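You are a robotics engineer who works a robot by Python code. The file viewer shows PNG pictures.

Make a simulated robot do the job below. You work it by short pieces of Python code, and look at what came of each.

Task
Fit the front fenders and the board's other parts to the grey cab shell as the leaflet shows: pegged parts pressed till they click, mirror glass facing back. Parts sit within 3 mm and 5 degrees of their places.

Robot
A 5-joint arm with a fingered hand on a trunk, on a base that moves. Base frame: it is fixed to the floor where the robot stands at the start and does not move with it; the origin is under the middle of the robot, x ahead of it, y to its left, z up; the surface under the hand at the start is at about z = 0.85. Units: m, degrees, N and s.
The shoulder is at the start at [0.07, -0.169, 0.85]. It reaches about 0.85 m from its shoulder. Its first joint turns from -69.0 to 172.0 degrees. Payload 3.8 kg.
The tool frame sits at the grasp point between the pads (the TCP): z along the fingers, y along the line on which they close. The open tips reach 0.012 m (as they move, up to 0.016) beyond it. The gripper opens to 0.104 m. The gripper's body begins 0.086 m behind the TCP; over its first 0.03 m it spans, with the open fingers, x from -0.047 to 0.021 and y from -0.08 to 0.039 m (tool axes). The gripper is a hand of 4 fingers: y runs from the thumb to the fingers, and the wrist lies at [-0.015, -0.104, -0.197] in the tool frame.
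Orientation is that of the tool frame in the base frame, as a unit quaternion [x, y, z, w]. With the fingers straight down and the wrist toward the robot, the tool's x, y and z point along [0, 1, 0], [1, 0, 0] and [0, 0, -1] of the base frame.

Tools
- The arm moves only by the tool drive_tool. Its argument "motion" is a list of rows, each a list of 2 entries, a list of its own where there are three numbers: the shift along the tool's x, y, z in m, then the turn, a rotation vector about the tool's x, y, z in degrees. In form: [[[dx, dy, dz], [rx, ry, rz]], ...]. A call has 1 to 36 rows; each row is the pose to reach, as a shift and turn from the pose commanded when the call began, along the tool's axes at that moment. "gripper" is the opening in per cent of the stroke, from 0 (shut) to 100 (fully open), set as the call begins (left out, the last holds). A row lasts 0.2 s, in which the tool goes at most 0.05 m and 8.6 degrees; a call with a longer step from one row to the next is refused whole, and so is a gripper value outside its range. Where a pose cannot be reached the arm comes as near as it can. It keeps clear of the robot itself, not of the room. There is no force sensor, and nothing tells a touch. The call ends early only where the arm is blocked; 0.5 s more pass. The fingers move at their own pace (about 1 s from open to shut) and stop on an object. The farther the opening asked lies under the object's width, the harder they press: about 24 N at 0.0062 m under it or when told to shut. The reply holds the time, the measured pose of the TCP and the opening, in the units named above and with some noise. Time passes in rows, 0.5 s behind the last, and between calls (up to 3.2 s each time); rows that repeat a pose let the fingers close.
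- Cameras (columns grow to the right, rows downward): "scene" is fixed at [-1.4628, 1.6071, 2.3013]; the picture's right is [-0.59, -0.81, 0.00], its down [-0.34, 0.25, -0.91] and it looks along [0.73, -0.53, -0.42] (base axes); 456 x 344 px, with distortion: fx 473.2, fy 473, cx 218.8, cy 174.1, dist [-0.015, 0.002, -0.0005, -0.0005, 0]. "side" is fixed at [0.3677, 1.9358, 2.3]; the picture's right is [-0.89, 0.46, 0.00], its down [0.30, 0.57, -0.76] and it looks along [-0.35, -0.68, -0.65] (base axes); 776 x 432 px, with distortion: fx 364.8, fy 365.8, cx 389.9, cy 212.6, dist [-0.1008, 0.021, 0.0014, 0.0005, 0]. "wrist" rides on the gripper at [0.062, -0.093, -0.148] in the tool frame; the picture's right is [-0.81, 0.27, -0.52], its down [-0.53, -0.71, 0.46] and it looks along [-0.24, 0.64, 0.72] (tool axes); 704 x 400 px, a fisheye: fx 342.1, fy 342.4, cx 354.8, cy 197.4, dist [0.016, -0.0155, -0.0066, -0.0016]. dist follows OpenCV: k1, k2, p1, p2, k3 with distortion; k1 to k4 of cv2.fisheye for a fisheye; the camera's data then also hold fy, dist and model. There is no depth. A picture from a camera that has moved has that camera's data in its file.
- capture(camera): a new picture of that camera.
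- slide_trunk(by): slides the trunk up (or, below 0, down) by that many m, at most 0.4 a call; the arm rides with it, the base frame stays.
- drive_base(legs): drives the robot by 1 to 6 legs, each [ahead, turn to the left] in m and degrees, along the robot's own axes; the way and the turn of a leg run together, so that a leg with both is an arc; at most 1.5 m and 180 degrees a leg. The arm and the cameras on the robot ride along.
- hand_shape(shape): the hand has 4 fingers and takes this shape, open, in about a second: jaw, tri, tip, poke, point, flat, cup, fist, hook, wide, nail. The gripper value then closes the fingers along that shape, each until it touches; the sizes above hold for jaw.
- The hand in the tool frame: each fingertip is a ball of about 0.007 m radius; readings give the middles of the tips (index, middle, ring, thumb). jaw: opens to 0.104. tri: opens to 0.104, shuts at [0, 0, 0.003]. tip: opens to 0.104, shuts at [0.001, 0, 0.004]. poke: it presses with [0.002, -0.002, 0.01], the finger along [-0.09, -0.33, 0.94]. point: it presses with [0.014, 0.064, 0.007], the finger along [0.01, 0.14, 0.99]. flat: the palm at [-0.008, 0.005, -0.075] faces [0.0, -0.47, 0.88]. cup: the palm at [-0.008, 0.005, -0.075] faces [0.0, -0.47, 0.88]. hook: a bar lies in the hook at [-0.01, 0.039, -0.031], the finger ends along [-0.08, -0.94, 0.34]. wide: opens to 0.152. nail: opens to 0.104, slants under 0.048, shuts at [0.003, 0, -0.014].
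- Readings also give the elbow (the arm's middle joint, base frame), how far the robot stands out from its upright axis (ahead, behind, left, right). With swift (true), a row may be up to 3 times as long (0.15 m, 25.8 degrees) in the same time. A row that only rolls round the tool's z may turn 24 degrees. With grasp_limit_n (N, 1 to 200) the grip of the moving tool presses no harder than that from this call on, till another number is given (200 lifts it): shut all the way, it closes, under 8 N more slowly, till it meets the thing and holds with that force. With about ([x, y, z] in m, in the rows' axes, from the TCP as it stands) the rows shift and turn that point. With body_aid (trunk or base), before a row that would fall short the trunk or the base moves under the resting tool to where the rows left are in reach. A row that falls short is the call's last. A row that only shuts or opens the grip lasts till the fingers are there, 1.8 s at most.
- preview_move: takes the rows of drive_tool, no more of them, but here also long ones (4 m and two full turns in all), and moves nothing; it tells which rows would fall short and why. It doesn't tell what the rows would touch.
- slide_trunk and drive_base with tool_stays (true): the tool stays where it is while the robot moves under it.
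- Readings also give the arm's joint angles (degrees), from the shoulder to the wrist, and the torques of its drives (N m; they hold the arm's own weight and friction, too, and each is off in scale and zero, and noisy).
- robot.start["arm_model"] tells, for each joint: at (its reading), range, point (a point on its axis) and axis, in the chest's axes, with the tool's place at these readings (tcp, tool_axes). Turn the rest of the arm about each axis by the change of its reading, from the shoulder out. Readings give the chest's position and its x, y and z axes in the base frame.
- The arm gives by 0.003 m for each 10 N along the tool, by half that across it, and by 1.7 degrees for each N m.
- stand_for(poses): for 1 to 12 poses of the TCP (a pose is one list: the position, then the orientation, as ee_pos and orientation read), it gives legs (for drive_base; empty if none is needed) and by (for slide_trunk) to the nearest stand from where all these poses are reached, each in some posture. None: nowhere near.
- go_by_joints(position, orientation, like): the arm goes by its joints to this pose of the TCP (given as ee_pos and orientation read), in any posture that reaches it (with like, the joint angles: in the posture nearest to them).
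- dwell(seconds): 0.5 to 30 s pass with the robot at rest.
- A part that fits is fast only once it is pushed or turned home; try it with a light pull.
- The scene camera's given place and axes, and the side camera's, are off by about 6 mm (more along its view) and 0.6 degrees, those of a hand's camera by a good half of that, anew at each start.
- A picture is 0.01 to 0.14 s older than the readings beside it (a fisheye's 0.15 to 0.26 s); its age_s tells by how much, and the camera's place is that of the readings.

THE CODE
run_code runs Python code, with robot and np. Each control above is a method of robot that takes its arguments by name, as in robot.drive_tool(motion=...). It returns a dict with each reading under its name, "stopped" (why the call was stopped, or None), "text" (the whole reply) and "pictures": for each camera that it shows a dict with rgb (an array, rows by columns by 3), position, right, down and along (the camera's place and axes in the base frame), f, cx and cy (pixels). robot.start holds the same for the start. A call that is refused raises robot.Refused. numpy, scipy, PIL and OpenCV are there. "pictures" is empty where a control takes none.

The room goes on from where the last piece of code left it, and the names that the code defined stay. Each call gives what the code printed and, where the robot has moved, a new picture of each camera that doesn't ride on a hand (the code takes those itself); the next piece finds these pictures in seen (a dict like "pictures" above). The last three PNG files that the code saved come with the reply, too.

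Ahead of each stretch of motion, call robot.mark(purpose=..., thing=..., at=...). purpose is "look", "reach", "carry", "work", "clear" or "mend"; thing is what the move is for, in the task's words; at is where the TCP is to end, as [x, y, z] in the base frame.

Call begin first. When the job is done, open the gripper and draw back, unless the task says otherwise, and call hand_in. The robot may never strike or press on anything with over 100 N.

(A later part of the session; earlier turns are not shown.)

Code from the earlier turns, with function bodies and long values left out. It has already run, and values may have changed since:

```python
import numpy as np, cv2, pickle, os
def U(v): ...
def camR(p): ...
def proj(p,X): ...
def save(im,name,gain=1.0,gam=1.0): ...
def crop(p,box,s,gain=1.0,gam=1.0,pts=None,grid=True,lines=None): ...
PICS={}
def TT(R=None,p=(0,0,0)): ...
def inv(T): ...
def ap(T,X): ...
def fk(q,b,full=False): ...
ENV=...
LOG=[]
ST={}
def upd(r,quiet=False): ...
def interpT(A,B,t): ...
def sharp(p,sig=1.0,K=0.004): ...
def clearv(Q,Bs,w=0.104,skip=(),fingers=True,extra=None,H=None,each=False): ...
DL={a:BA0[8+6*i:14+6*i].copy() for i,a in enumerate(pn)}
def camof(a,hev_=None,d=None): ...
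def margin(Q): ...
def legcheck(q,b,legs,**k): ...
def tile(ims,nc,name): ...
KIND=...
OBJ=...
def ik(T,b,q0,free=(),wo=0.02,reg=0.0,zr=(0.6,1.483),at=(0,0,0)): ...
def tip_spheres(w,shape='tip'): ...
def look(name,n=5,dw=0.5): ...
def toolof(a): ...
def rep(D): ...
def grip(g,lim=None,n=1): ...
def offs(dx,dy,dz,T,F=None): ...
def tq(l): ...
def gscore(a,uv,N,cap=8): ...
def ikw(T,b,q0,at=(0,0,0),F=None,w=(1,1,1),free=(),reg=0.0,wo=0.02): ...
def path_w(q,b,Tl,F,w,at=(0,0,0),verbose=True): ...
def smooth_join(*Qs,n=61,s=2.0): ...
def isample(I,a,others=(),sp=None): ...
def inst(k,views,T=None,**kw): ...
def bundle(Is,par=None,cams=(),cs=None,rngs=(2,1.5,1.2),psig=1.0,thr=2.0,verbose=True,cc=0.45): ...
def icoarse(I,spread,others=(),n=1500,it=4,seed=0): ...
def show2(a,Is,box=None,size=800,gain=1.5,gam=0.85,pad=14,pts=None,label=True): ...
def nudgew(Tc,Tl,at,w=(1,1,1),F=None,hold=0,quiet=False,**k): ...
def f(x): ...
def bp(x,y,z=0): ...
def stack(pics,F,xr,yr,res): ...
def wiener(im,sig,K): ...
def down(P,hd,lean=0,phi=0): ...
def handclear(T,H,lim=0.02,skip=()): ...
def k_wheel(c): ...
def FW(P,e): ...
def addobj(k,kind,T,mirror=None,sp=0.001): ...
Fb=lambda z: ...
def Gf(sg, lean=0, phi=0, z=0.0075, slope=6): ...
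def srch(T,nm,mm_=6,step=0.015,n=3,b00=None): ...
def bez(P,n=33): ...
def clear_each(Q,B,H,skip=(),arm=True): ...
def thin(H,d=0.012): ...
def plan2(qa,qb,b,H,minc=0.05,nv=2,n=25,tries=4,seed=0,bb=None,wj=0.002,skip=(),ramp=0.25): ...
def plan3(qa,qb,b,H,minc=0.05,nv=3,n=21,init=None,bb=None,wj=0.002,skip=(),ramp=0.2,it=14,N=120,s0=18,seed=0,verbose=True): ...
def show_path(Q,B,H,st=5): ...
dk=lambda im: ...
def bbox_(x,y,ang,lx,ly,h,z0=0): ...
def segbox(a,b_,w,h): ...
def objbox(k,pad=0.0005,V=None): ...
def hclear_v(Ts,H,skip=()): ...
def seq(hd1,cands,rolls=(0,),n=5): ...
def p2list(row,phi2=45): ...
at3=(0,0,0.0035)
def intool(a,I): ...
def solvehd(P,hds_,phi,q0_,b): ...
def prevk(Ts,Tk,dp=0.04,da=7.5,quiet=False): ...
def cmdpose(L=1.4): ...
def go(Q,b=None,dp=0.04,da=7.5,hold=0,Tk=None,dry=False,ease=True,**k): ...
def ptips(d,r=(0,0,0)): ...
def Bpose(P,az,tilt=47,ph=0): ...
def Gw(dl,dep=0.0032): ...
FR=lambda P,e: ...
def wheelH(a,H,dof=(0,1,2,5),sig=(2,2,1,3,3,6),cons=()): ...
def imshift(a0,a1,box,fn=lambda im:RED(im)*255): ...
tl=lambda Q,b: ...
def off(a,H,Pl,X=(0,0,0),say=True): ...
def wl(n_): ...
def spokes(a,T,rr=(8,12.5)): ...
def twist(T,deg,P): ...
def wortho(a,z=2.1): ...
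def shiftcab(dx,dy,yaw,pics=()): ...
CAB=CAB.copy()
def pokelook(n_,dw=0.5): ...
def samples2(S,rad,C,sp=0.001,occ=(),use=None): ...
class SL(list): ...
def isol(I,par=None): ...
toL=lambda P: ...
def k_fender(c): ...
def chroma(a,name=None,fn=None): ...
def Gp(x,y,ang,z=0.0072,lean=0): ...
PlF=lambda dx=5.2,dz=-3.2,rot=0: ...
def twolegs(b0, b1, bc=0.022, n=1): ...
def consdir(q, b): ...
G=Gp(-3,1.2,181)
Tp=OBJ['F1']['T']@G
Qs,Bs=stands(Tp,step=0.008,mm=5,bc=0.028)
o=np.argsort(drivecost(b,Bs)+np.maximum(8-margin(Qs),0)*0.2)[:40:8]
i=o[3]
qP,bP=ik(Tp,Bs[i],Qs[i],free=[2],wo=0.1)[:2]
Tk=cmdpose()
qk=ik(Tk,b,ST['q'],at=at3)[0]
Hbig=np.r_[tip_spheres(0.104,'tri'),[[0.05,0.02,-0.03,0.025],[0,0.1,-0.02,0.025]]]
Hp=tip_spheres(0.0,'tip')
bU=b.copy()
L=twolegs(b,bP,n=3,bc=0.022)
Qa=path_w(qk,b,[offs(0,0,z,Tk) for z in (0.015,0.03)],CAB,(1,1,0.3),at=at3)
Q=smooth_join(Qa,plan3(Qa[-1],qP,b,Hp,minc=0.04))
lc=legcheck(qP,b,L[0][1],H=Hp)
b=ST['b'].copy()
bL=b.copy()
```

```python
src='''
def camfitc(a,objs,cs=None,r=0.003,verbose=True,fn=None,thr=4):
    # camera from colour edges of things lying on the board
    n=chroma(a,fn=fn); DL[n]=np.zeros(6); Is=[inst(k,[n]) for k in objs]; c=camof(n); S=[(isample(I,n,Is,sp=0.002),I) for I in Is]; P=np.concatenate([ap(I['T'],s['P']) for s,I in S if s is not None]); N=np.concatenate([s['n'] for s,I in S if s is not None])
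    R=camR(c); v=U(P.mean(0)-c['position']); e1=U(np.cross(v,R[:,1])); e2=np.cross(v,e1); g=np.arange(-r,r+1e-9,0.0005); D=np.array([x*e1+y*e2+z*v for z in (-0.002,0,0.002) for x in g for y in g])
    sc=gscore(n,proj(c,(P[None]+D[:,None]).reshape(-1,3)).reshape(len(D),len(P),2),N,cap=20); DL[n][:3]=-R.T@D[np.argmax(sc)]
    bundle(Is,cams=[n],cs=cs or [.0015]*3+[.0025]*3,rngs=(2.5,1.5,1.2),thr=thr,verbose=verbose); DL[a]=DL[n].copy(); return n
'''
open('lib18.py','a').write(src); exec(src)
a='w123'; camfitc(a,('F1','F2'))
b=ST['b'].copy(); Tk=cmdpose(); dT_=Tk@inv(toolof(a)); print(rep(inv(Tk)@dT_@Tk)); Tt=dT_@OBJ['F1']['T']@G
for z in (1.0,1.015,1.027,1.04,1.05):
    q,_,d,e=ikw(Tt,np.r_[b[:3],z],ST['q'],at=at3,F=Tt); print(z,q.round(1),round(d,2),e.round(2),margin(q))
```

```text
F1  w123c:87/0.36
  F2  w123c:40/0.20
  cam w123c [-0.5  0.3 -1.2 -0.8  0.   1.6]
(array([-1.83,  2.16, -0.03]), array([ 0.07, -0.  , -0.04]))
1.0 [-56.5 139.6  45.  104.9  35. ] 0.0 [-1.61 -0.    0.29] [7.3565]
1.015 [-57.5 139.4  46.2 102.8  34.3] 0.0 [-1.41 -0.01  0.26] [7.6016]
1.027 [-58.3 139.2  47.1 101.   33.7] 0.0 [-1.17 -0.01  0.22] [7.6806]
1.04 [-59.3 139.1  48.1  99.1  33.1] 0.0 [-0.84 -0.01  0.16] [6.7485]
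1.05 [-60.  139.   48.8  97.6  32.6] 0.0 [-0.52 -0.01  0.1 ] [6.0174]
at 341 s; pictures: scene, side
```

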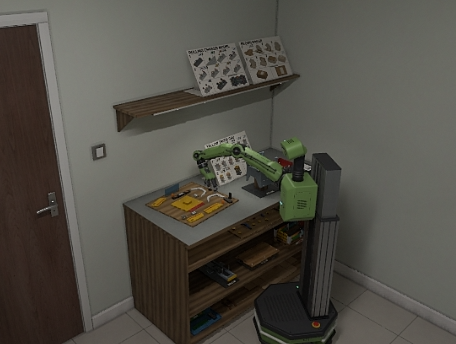

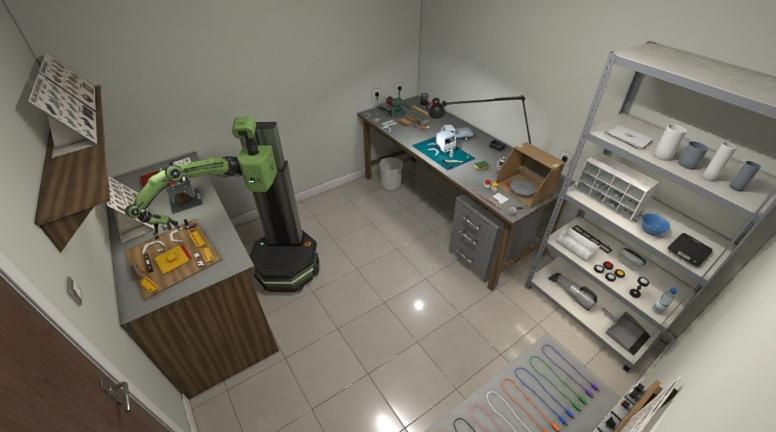

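```python
qk=ik(Tk,b,ST['q'],at=at3)[0]; T_=TT(None,[0,0,0.003])@Tt
Tl=[interpT(Tk,TT(None,[0,0,0.02])@T_,t) for t in (0.25,0.5,0.75,1)]+[TT(None,[0,0,z])@T_ for z in (0.01,0)]
Q=smooth_join(path_w(qk,b,Tl,Tt,(1,1,1),at=at3)); print(clearv(Q,b,H=tip_spheres(0.028,'tri'),each=True),margin(Q).min())
Tc=go(Q,b,Tk=Tk,dp=0.011,gripper=26,grasp_limit_n=200,hold=1)
look('w124',n=8,dw=0.5); a='w124'; camfitc(a,('F1','F2')); print(rep(inv(OBJ['F1']['T']@G)@toolof(a)),ST['r']['fingertips'])
print((ap(inv(OBJ['F1']['T'])@toolof(a),np.array(ST['r']['fingertips']))*1000).round(1))
tile([show2(a,[inst('F1',[a])],size=900,gain=1.1,gam=1)],1,'a.png')
```

```text
end q [-62.1 139.   50.7  93.2  31.3] mm 0.00 deg [ 0.63  0.02 -0.13]
{'bench': 0.0102, 'board': 0.0036, 'p_roof': 0.0588, 'p_F10': 0.0201, 'p_F11': 0.0017, 'p_F12': 0.0086, 'p_F21': 0.0357, 'p_F22': 0.0249, 'p_m2': 0.0395} 3.902513285809775
rows 7 t 342.8 None q [-62.1 138.9  51.   93.1  31.1] w 0.0266 tq [14.51  5.23 -2.56  0.87 -0.02] err [-1.33  1.49  0.33] []
  F1  w124c:70/0.51
  F2  w124c:54/0.19
  cam w124c [-0.9  0.4 -0.5 -0.1 -0.5  1.3]
(array([ 0.63,  0.98, -2.98]), array([ 0.54, -0.02, -0.32])) [[0.0081, 0.0203, 0.004], [-0.0094, 0.0209, 0.0042], [-0.0247, -0.0068, -0.0552], [-0.0003, -0.0217, 0.003]]
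[[  6.2 -19.8   9.6]
 [-11.3 -20.8   9.4]
 [-27.2   5.9  69. ]
 [ -3.2  21.9  11. ]]
at 343 s; pictures: scene, side, a.png
```

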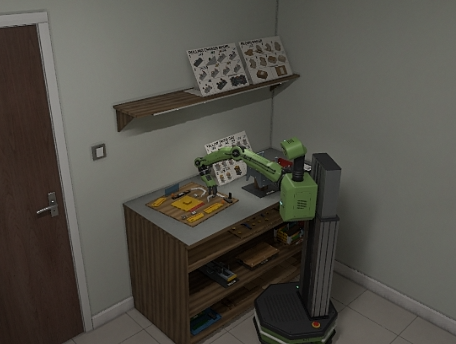

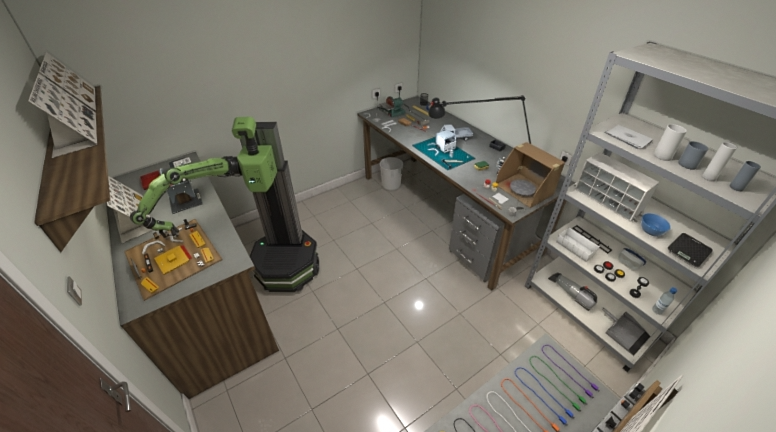

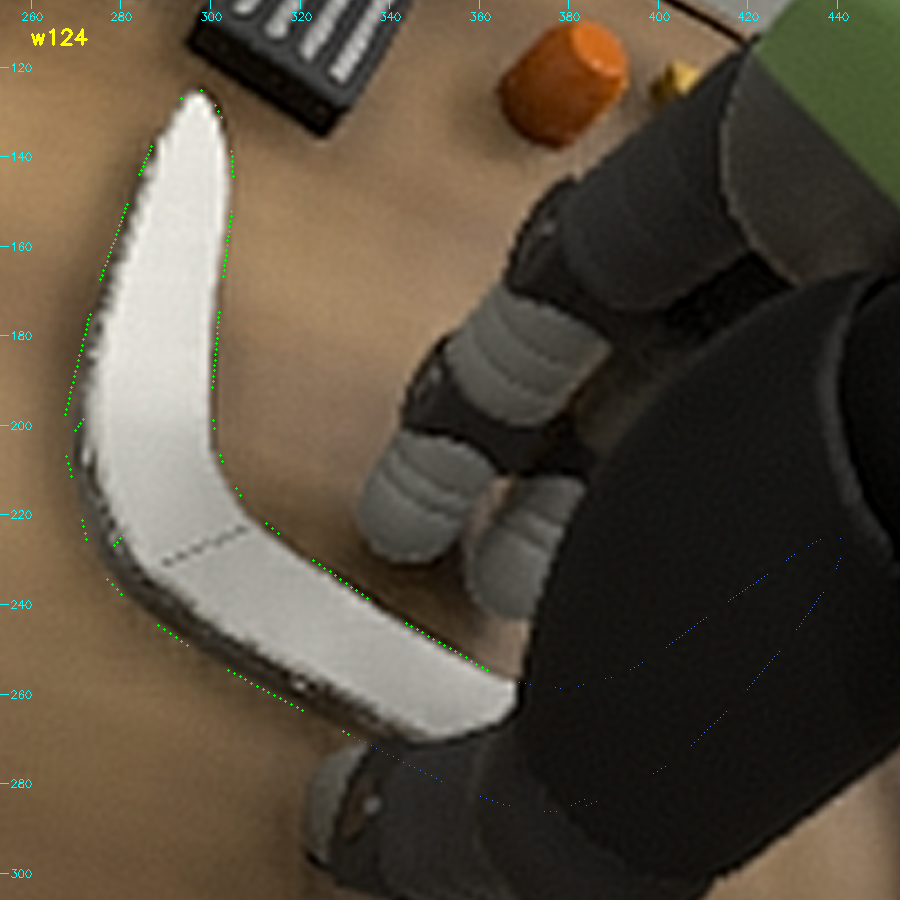

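```python
Tc=nudgew(Tc,[Tc@TT(None,[-0.0003,-0.0003,z]) for z in (0.002,0.0034)],at3,F=Tc,hold=1,quiet=True)
look('w125',n=8,dw=0.5); camfitc('w125',('F1','F2'),verbose=False); print((ap(inv(OBJ['F1']['T'])@toolof('w125'),np.array(ST['r']['fingertips']))*1000).round(1),tq(LOG[-1]),tq(LOG[-3]))
grip(0,12); look('w126',n=8,dw=0.5); a='w126'; camfitc(a,('F2',),verbose=False); print(ST['r']['fingertips'],ST['r']['gripper_width'])
print(imshift('w125','w126',(265,120,330,245),fn=lambda im:im.mean(2)),imshift('w125','w126',(280,60,400,135),fn=lambda im:im.mean(2)))
tile([crop(sharp(PICS[k]),(255,110,405,310),4.5,1.1,1) for k in ('w125','w126')],2,'a.png')
```

```text
[[  6.3 -20.2   7.7]
 [-11.1 -20.9   7.5]
 [-27.2   5.6  67.3]
 [ -3.   21.9   9.4]] [13.95  5.15 -1.79  0.2   0.02] [14.79  5.73 -1.91  0.77  0.09]
grip t 345.2 w 0.0144 tips [0.0085, 0.0151, 0.0031] [-0.0006, -0.0157, 0.0032] None
[[0.0087, 0.0116, 0.004], [-0.0084, 0.0115, 0.0034], [-0.0252, -0.0068, -0.0563], [0.0001, -0.0147, 0.0033]] 0.0095
(array([3.1, 1.1]), 0.95) (array([-0.4, -1.6]), 0.92)
at 346 s; pictures: scene, side, a.png
```

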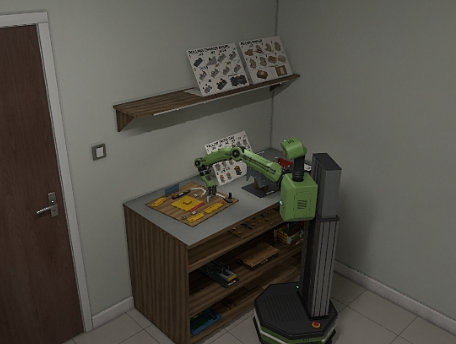

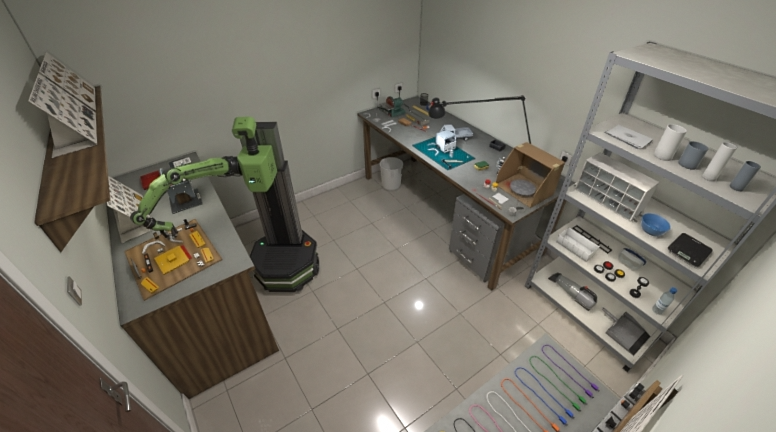

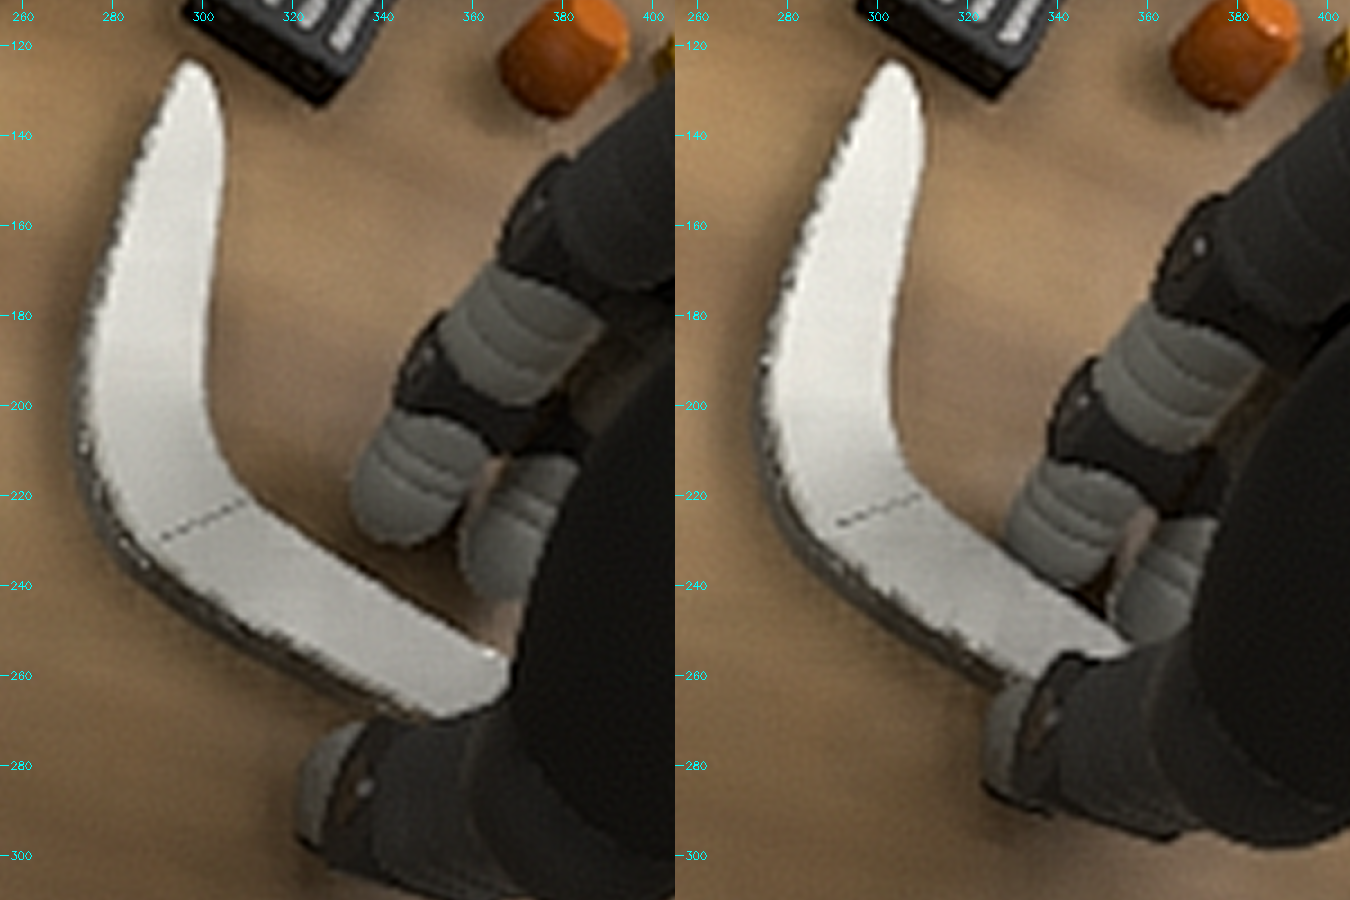

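```python
import inspect, glob
import re
src={}
for f in sorted(glob.glob('lib*.py'),key=lambda s:int(re.sub(r'\D','',s) or 1)):
    t=open(f).read()
    for m in re.finditer(r'^def (\w+)\(.*?(?=^\S|\Z)',t,flags=re.S|re.M):
        src[m.group(1)]=(f,m.group(0))
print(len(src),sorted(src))
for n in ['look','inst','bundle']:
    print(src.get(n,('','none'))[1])
```

```text
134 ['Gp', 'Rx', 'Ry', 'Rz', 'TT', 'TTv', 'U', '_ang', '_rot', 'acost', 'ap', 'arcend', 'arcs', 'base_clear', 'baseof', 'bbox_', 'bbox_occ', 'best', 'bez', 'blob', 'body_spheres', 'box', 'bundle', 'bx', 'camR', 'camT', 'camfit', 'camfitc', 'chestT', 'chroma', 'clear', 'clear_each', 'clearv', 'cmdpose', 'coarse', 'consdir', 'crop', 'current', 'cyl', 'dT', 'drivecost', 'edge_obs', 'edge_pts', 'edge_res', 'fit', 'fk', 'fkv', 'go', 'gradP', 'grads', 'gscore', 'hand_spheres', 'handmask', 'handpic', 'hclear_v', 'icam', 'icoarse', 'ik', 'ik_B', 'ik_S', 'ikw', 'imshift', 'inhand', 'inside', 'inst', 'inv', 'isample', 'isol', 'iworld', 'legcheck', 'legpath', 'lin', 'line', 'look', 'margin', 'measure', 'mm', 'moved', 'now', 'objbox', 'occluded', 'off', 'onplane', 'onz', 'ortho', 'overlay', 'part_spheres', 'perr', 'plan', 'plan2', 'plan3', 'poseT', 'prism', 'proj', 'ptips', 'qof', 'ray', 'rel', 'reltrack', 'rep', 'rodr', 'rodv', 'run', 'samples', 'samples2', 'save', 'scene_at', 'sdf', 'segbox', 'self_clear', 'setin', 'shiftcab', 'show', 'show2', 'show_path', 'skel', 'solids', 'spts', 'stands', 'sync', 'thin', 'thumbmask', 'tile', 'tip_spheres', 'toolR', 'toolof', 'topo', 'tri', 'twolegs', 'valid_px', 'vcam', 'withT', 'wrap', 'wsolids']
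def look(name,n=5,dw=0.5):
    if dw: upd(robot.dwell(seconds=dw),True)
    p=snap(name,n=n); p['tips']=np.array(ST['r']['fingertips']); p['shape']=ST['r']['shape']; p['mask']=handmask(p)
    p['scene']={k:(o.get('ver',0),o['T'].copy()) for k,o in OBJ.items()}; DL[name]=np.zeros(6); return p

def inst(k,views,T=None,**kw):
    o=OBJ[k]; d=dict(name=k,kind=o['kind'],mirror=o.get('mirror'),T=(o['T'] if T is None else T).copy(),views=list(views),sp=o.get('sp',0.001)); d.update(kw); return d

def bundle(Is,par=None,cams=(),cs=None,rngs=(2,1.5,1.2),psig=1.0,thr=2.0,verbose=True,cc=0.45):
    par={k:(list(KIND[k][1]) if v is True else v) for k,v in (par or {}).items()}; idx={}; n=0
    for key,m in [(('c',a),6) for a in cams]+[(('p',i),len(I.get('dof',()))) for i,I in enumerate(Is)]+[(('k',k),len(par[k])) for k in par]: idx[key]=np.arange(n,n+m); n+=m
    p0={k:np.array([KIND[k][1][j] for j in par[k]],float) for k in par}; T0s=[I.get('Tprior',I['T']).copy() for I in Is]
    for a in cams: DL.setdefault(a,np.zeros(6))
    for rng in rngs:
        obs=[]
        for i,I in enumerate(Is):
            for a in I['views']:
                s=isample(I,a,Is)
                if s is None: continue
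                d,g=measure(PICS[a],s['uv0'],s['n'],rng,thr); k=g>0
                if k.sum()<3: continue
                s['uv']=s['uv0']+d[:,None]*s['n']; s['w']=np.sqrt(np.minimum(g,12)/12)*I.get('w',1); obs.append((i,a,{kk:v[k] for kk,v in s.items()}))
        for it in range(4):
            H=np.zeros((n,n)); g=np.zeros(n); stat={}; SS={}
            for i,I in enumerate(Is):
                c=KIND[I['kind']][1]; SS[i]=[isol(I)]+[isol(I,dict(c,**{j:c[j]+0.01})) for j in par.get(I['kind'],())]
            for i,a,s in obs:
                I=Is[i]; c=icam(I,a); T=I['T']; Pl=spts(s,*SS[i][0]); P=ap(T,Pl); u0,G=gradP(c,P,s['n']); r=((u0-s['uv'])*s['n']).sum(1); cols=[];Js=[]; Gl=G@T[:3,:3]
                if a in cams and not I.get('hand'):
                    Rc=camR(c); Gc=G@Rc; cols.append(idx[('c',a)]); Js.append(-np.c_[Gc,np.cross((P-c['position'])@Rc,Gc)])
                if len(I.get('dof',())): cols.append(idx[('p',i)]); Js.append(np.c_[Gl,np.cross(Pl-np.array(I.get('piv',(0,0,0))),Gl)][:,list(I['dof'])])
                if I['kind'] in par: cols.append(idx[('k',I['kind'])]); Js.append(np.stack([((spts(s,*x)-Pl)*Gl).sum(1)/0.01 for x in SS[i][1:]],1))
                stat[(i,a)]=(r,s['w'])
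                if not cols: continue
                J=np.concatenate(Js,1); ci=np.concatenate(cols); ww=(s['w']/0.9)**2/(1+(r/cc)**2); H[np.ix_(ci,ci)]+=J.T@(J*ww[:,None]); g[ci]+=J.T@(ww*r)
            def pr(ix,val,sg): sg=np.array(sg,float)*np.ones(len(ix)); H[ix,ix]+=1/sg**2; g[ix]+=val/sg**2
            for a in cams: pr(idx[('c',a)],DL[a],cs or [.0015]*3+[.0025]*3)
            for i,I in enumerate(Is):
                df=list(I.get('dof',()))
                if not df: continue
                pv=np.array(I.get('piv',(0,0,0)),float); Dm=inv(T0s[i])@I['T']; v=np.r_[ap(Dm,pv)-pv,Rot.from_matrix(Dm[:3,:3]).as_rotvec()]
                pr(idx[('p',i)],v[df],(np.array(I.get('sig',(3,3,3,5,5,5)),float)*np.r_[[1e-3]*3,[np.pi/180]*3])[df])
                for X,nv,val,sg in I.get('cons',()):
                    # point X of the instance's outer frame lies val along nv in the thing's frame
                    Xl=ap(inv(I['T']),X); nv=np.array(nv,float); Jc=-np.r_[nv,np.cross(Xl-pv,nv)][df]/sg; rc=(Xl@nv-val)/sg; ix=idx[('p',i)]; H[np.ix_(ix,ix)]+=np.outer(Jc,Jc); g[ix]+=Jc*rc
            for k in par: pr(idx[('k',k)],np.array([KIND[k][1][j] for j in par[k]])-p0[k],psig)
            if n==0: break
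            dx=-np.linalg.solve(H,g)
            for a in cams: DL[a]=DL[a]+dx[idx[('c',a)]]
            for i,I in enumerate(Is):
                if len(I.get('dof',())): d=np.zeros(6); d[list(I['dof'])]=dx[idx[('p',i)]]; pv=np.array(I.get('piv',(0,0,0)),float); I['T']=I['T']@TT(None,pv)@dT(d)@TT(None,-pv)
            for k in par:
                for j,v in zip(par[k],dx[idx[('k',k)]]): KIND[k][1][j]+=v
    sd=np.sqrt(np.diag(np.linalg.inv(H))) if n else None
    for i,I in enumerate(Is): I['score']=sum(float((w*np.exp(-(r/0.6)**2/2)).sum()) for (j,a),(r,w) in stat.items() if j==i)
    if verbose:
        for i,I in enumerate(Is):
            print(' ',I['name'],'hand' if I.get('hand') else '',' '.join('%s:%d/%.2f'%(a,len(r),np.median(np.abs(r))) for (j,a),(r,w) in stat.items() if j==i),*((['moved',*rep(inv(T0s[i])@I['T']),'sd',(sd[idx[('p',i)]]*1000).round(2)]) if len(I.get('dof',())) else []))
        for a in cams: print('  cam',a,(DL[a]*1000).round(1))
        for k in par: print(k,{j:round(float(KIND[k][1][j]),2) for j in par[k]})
at 346 s; pictures: none, as the robot has not moved
```

```python
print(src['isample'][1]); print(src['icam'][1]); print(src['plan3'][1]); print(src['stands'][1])
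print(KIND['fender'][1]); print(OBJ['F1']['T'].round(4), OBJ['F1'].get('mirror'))
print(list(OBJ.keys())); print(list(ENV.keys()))
I=inst('F1',['w126'])
save('a.png',tile([show2('w126',[I],size=900),crop(sharp(camof('w126')),(0,0,704,400),1.4,1.3,0.85)]) ) if False else None
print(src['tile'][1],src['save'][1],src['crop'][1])
```

```text
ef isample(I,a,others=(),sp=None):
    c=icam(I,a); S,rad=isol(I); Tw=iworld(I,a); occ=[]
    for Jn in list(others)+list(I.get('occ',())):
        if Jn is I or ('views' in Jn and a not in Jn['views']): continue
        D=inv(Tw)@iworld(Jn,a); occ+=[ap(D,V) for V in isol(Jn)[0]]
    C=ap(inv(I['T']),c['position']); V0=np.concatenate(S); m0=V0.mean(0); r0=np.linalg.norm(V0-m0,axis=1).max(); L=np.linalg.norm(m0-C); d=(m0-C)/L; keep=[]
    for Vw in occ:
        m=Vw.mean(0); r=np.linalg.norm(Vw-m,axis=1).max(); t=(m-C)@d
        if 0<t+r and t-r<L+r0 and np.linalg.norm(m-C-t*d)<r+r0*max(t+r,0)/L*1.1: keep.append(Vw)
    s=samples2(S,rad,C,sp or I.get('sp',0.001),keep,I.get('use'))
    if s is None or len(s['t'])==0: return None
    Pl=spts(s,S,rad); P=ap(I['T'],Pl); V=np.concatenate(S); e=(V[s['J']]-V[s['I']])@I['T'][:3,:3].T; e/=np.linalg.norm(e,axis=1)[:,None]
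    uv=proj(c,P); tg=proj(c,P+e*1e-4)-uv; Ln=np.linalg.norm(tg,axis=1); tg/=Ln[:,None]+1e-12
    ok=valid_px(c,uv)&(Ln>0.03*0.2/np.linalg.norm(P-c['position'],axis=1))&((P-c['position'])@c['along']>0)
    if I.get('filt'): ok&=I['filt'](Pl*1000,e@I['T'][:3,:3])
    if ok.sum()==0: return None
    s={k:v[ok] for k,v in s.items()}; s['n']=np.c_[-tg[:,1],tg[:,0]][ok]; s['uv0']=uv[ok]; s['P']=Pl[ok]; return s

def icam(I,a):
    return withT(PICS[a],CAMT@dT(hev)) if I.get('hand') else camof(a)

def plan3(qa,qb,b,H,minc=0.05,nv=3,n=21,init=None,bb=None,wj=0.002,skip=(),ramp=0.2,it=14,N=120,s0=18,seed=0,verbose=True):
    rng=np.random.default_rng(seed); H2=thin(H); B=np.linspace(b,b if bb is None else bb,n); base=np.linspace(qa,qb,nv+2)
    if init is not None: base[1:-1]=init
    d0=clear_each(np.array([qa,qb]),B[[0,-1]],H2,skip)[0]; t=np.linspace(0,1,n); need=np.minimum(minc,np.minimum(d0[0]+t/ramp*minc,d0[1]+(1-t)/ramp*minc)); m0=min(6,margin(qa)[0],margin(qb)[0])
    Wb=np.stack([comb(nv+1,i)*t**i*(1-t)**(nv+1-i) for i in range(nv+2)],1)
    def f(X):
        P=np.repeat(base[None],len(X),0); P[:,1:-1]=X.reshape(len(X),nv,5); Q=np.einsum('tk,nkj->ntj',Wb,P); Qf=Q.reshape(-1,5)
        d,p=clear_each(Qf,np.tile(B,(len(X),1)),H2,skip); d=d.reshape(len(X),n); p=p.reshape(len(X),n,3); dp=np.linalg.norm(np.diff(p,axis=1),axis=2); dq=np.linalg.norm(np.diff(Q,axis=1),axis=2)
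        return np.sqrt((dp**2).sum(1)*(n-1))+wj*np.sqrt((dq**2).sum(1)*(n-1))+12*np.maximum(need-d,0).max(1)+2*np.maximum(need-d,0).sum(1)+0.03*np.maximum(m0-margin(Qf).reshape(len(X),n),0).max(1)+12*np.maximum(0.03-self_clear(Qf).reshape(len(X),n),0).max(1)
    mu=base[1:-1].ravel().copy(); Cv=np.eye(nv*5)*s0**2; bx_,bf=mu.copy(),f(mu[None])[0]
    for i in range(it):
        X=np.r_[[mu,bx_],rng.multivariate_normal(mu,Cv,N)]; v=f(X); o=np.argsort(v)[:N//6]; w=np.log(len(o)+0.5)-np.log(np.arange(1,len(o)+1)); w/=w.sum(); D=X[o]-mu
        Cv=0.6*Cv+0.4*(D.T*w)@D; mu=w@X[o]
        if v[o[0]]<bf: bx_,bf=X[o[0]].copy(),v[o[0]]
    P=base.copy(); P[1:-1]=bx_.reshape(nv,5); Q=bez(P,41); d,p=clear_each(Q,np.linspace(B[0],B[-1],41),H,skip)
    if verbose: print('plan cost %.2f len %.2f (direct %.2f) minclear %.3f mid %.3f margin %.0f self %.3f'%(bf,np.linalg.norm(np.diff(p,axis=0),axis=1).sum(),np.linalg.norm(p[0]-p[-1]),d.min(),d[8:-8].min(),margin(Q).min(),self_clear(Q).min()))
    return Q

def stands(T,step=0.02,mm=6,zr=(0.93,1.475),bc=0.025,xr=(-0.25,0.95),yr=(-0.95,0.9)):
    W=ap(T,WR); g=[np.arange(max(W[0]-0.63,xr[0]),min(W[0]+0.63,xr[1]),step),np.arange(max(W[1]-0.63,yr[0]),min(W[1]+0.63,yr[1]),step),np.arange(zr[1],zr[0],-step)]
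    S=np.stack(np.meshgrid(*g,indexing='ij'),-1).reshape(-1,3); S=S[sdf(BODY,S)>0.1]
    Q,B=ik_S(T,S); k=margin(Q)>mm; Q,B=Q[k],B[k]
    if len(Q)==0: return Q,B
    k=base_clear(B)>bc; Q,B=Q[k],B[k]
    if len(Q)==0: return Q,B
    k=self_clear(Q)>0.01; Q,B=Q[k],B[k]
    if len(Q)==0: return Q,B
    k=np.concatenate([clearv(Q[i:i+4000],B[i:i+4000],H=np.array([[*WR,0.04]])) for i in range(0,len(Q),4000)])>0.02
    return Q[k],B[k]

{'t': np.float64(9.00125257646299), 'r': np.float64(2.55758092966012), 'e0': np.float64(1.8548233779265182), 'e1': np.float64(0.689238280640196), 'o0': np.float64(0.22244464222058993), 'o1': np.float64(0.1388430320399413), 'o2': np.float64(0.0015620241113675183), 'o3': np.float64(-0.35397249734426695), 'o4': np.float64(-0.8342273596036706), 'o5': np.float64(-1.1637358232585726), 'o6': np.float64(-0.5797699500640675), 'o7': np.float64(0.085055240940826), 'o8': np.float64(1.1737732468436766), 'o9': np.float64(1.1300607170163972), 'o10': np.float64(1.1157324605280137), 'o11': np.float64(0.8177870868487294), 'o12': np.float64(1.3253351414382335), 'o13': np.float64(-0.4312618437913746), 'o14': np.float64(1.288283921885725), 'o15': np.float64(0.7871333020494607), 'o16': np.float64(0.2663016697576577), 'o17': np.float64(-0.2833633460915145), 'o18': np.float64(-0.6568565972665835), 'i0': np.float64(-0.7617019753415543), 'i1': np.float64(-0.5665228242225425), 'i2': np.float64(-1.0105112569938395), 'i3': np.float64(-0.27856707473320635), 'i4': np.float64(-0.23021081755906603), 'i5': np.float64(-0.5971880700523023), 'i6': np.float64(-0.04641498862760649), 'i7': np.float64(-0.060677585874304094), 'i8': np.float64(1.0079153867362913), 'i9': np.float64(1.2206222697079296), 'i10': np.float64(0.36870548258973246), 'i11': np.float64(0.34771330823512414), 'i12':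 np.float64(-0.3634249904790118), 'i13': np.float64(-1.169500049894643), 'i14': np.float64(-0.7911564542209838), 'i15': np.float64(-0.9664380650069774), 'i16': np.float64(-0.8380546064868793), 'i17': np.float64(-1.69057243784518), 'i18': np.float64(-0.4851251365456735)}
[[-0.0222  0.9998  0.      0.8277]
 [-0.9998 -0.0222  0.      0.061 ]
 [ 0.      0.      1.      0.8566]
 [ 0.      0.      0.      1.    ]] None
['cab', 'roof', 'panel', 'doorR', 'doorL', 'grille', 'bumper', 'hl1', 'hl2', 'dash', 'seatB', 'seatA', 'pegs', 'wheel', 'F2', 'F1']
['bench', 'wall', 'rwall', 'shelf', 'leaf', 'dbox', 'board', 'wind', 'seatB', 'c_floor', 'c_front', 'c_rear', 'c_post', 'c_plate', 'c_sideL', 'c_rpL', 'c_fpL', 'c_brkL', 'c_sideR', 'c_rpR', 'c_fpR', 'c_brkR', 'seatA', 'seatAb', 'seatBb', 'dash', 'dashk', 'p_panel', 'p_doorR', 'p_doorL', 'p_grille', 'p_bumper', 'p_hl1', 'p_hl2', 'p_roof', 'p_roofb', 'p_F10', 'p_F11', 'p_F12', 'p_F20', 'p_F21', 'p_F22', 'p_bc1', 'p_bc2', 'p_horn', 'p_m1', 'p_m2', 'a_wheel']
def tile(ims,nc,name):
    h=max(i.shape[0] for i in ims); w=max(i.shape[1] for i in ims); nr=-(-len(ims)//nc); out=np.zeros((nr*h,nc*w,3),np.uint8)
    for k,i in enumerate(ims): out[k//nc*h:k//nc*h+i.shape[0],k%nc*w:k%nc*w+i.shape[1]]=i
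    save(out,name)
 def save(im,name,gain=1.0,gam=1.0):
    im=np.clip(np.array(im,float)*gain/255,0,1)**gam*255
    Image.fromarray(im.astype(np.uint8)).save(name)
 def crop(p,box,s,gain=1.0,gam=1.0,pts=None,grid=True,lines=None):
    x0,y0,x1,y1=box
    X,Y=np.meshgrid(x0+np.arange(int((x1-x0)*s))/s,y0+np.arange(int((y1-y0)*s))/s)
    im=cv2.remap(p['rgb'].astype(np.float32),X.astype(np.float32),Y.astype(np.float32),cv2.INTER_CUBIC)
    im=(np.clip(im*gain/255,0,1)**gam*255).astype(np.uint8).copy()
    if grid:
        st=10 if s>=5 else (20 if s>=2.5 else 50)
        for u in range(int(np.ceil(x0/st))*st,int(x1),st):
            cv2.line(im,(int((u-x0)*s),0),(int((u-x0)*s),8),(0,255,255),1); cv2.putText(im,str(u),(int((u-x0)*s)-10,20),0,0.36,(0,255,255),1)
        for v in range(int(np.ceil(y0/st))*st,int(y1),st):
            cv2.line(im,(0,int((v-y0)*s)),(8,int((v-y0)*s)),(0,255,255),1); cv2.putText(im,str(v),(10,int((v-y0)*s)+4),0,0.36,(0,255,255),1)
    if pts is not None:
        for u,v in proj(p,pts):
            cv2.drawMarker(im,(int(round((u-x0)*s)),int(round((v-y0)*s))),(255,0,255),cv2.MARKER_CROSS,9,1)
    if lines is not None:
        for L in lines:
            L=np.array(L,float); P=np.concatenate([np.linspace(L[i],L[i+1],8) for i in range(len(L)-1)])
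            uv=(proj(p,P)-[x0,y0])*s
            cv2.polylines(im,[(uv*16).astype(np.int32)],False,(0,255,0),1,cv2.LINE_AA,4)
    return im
at 346 s; pictures: none, as the robot has not moved
```

```python
print((DL['w125']*1000).round(1),(DL['w126']*1000).round(1))
F1old=OBJ['F1']['T'].copy()
try:
    camfitc('w126',['hl1','panel','doorR','roof','grille','hl2'])
except Exception as e: print(e)
I=inst('F1',['w126'],dof=[0,1,5],sig=(3,3,3,5,5,5)); icoarse(I,(1.5,1.5,1,1,1,2)); bundle([I])
tile([show2('w126',[I],size=900),crop(sharp(camof('w126')),(150,0,650,400),2,1.3,0.85)],2,'a.png')
print(rep(inv(F1old)@I['T']))
```

```text
[-0.1 -0.4 -0.2  0.2 -0.2  0.6] [-1.   0.3 -1.2 -0.8  0.2  1. ]
  hl1  
  panel  w126c:30/0.36
  doorR  
  roof  w126c:286/0.54
  grille  w126c:192/0.41
  hl2  w126c:47/0.62
  cam w126c [-0.3 -1.4 -2.  -1.  -1.8 -1.3]
  F1  w126:59/0.34 moved [ 0.75 -0.78  0.  ] [ 0.    0.   -3.22] sd [0.4  0.25 8.56]
(array([ 0.75, -0.78,  0.  ]), array([ 0.  ,  0.  , -3.22]))
at 346 s; pictures: a.png
```

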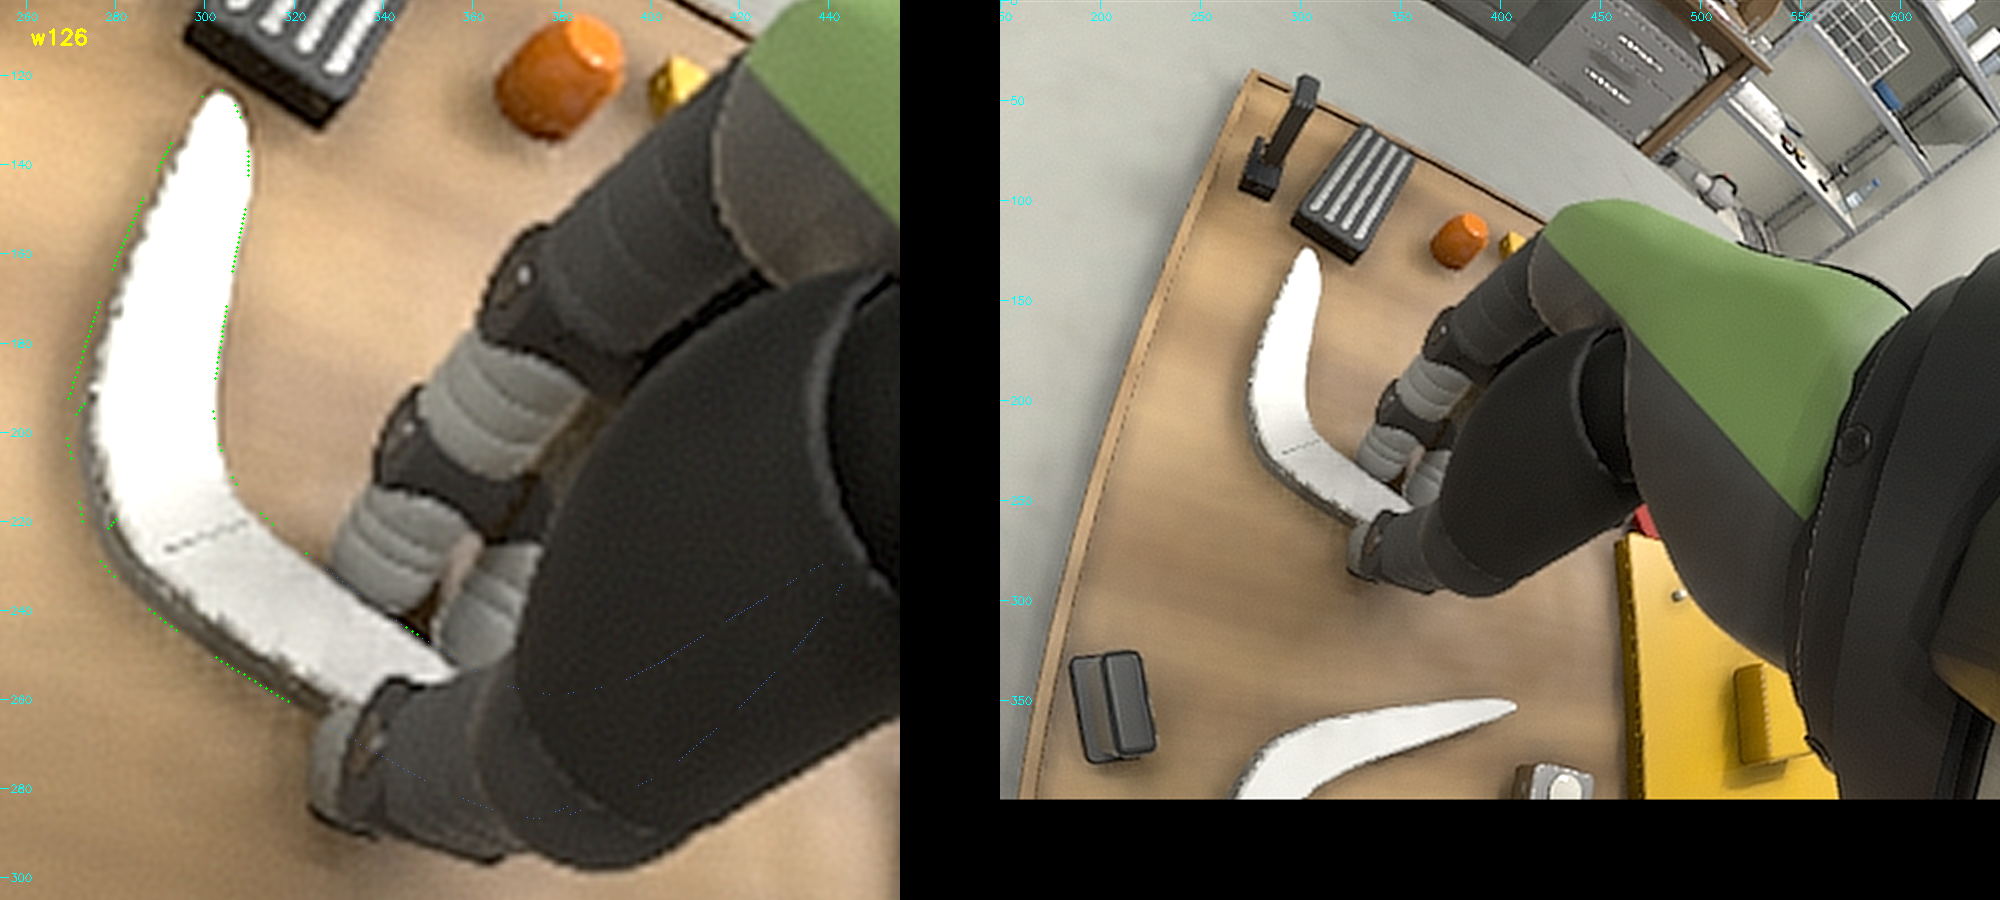

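```python
HF0=inv(toolof('w126'))@I['T']
print('H',rep(HF0))
Tc=cmdpose(); ST['bb']=ST['b'].copy()
up=lambda T,dz:TT(None,[0,0,dz/1000])@T
robot.mark(purpose='carry',thing='front fender (right)',at=[float(x) for x in PlF()[:3,3]])
Tc=nudgew(Tc,[up(Tc,4),up(Tc,9),up(Tc,15)],(0,0,0.0036))
look('w127')
print(ST['r']['gripper_width'],np.array(ST['r']['fingertips']).round(4))
Ih=inst('F1',['w127'],HF0,hand=True)
tile([show2('w127',[Ih],box=(250,100,450,300),size=900),crop(sharp(camof('w126')),(250,100,450,300),4.5,1.5,0.85)],2,'a.png')
```

```text
H (array([ 3.62,  1.12, 13.5 ]), array([178.78,   7.16,   0.17]))
end q [-61.3 139.   49.7  95.1  31.8] mm 0.00 deg [ 0.06  0.62 -0.12]
nudge t 346.8 None w 0.0061 tq [14.99  5.87 -2.06  0.74  0.05] []
0.0061 [[ 0.0087  0.009   0.0035]
 [-0.0091  0.0082  0.0034]
 [-0.0248 -0.0046 -0.0659]
 [-0.0002 -0.0079  0.0022]]
at 347 s; pictures: scene, side, a.png
```

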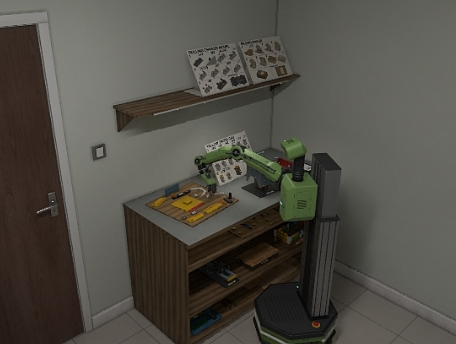

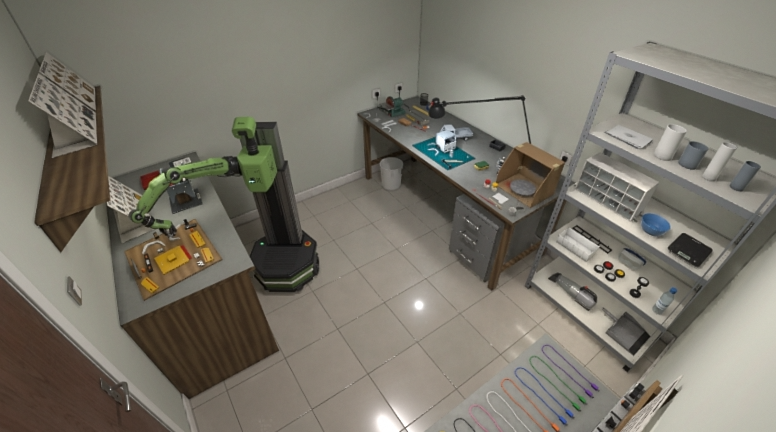

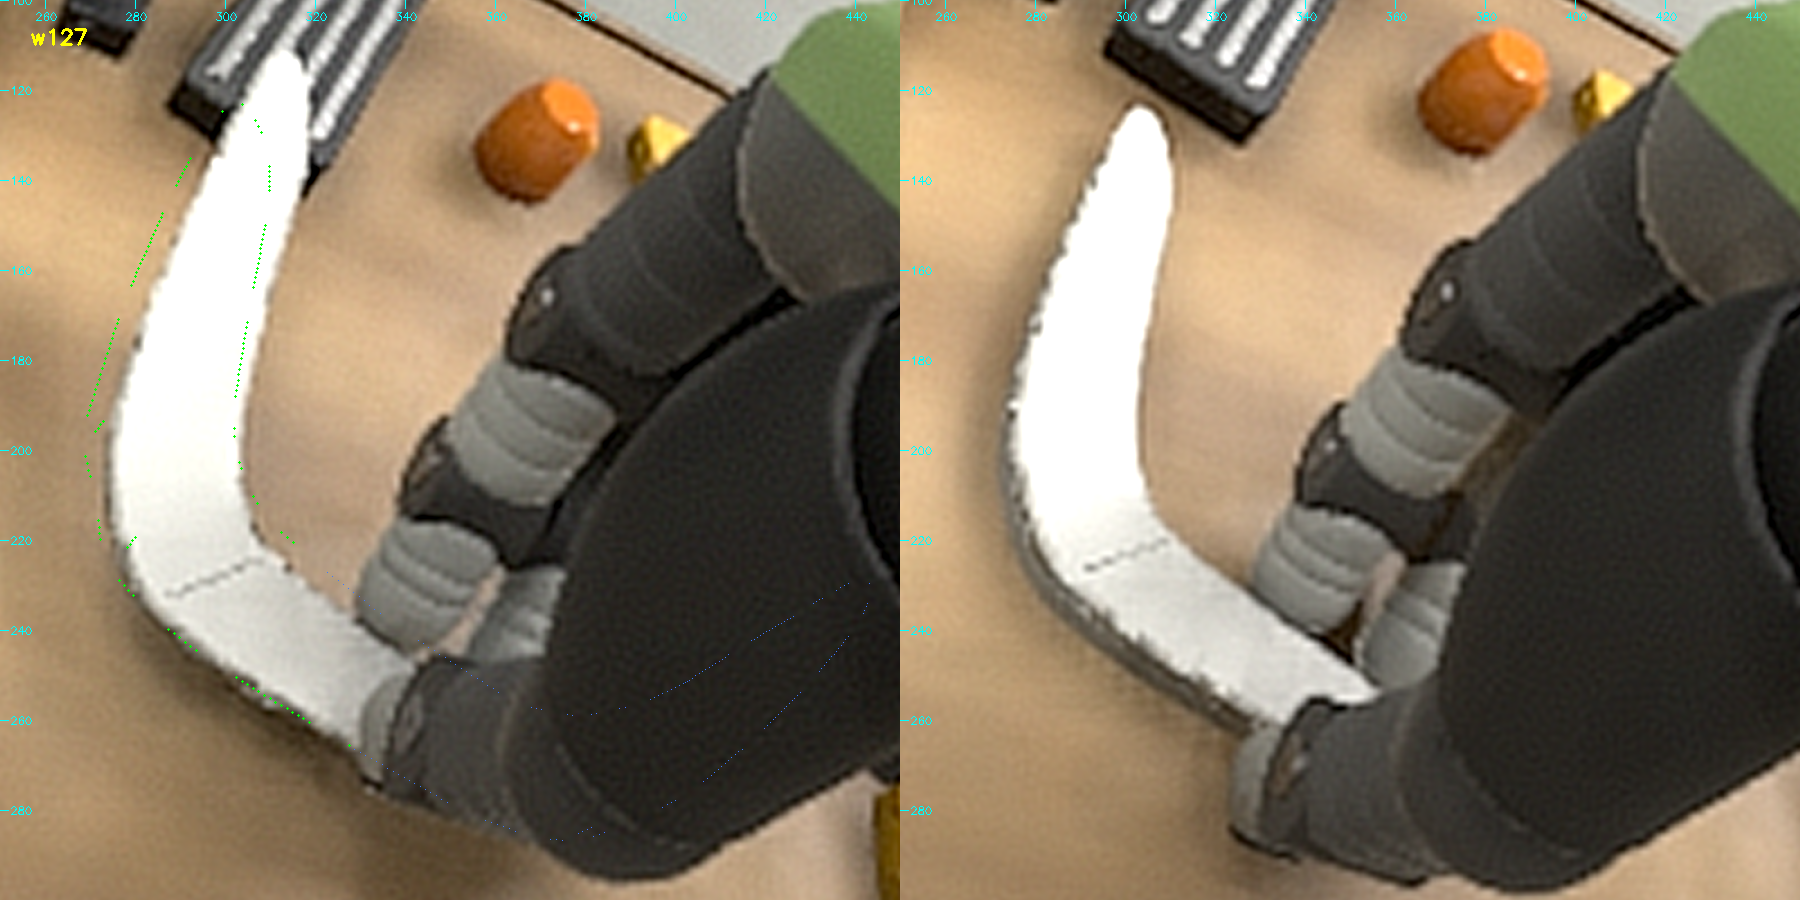

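```python
look('w128',dw=0)
print(ST['r']['gripper_width'],np.array(ST['r']['fingertips']).round(4))
tile([crop(sharp(camof('w127')),(250,100,450,300),4.5,1.2,0.85),crop(sharp(camof('w128')),(250,100,450,300),4.5,1.2,0.85)],2,'a.png')
print(imshift('w127','w128',(270,105,325,235)))
```

```text
0.0061 [[ 0.0087  0.009   0.0035]
 [-0.0091  0.0082  0.0034]
 [-0.0248 -0.0046 -0.0659]
 [-0.0002 -0.0079  0.0022]]
(array([-0., -0.]), 1.0)
at 347 s; pictures: a.png
```

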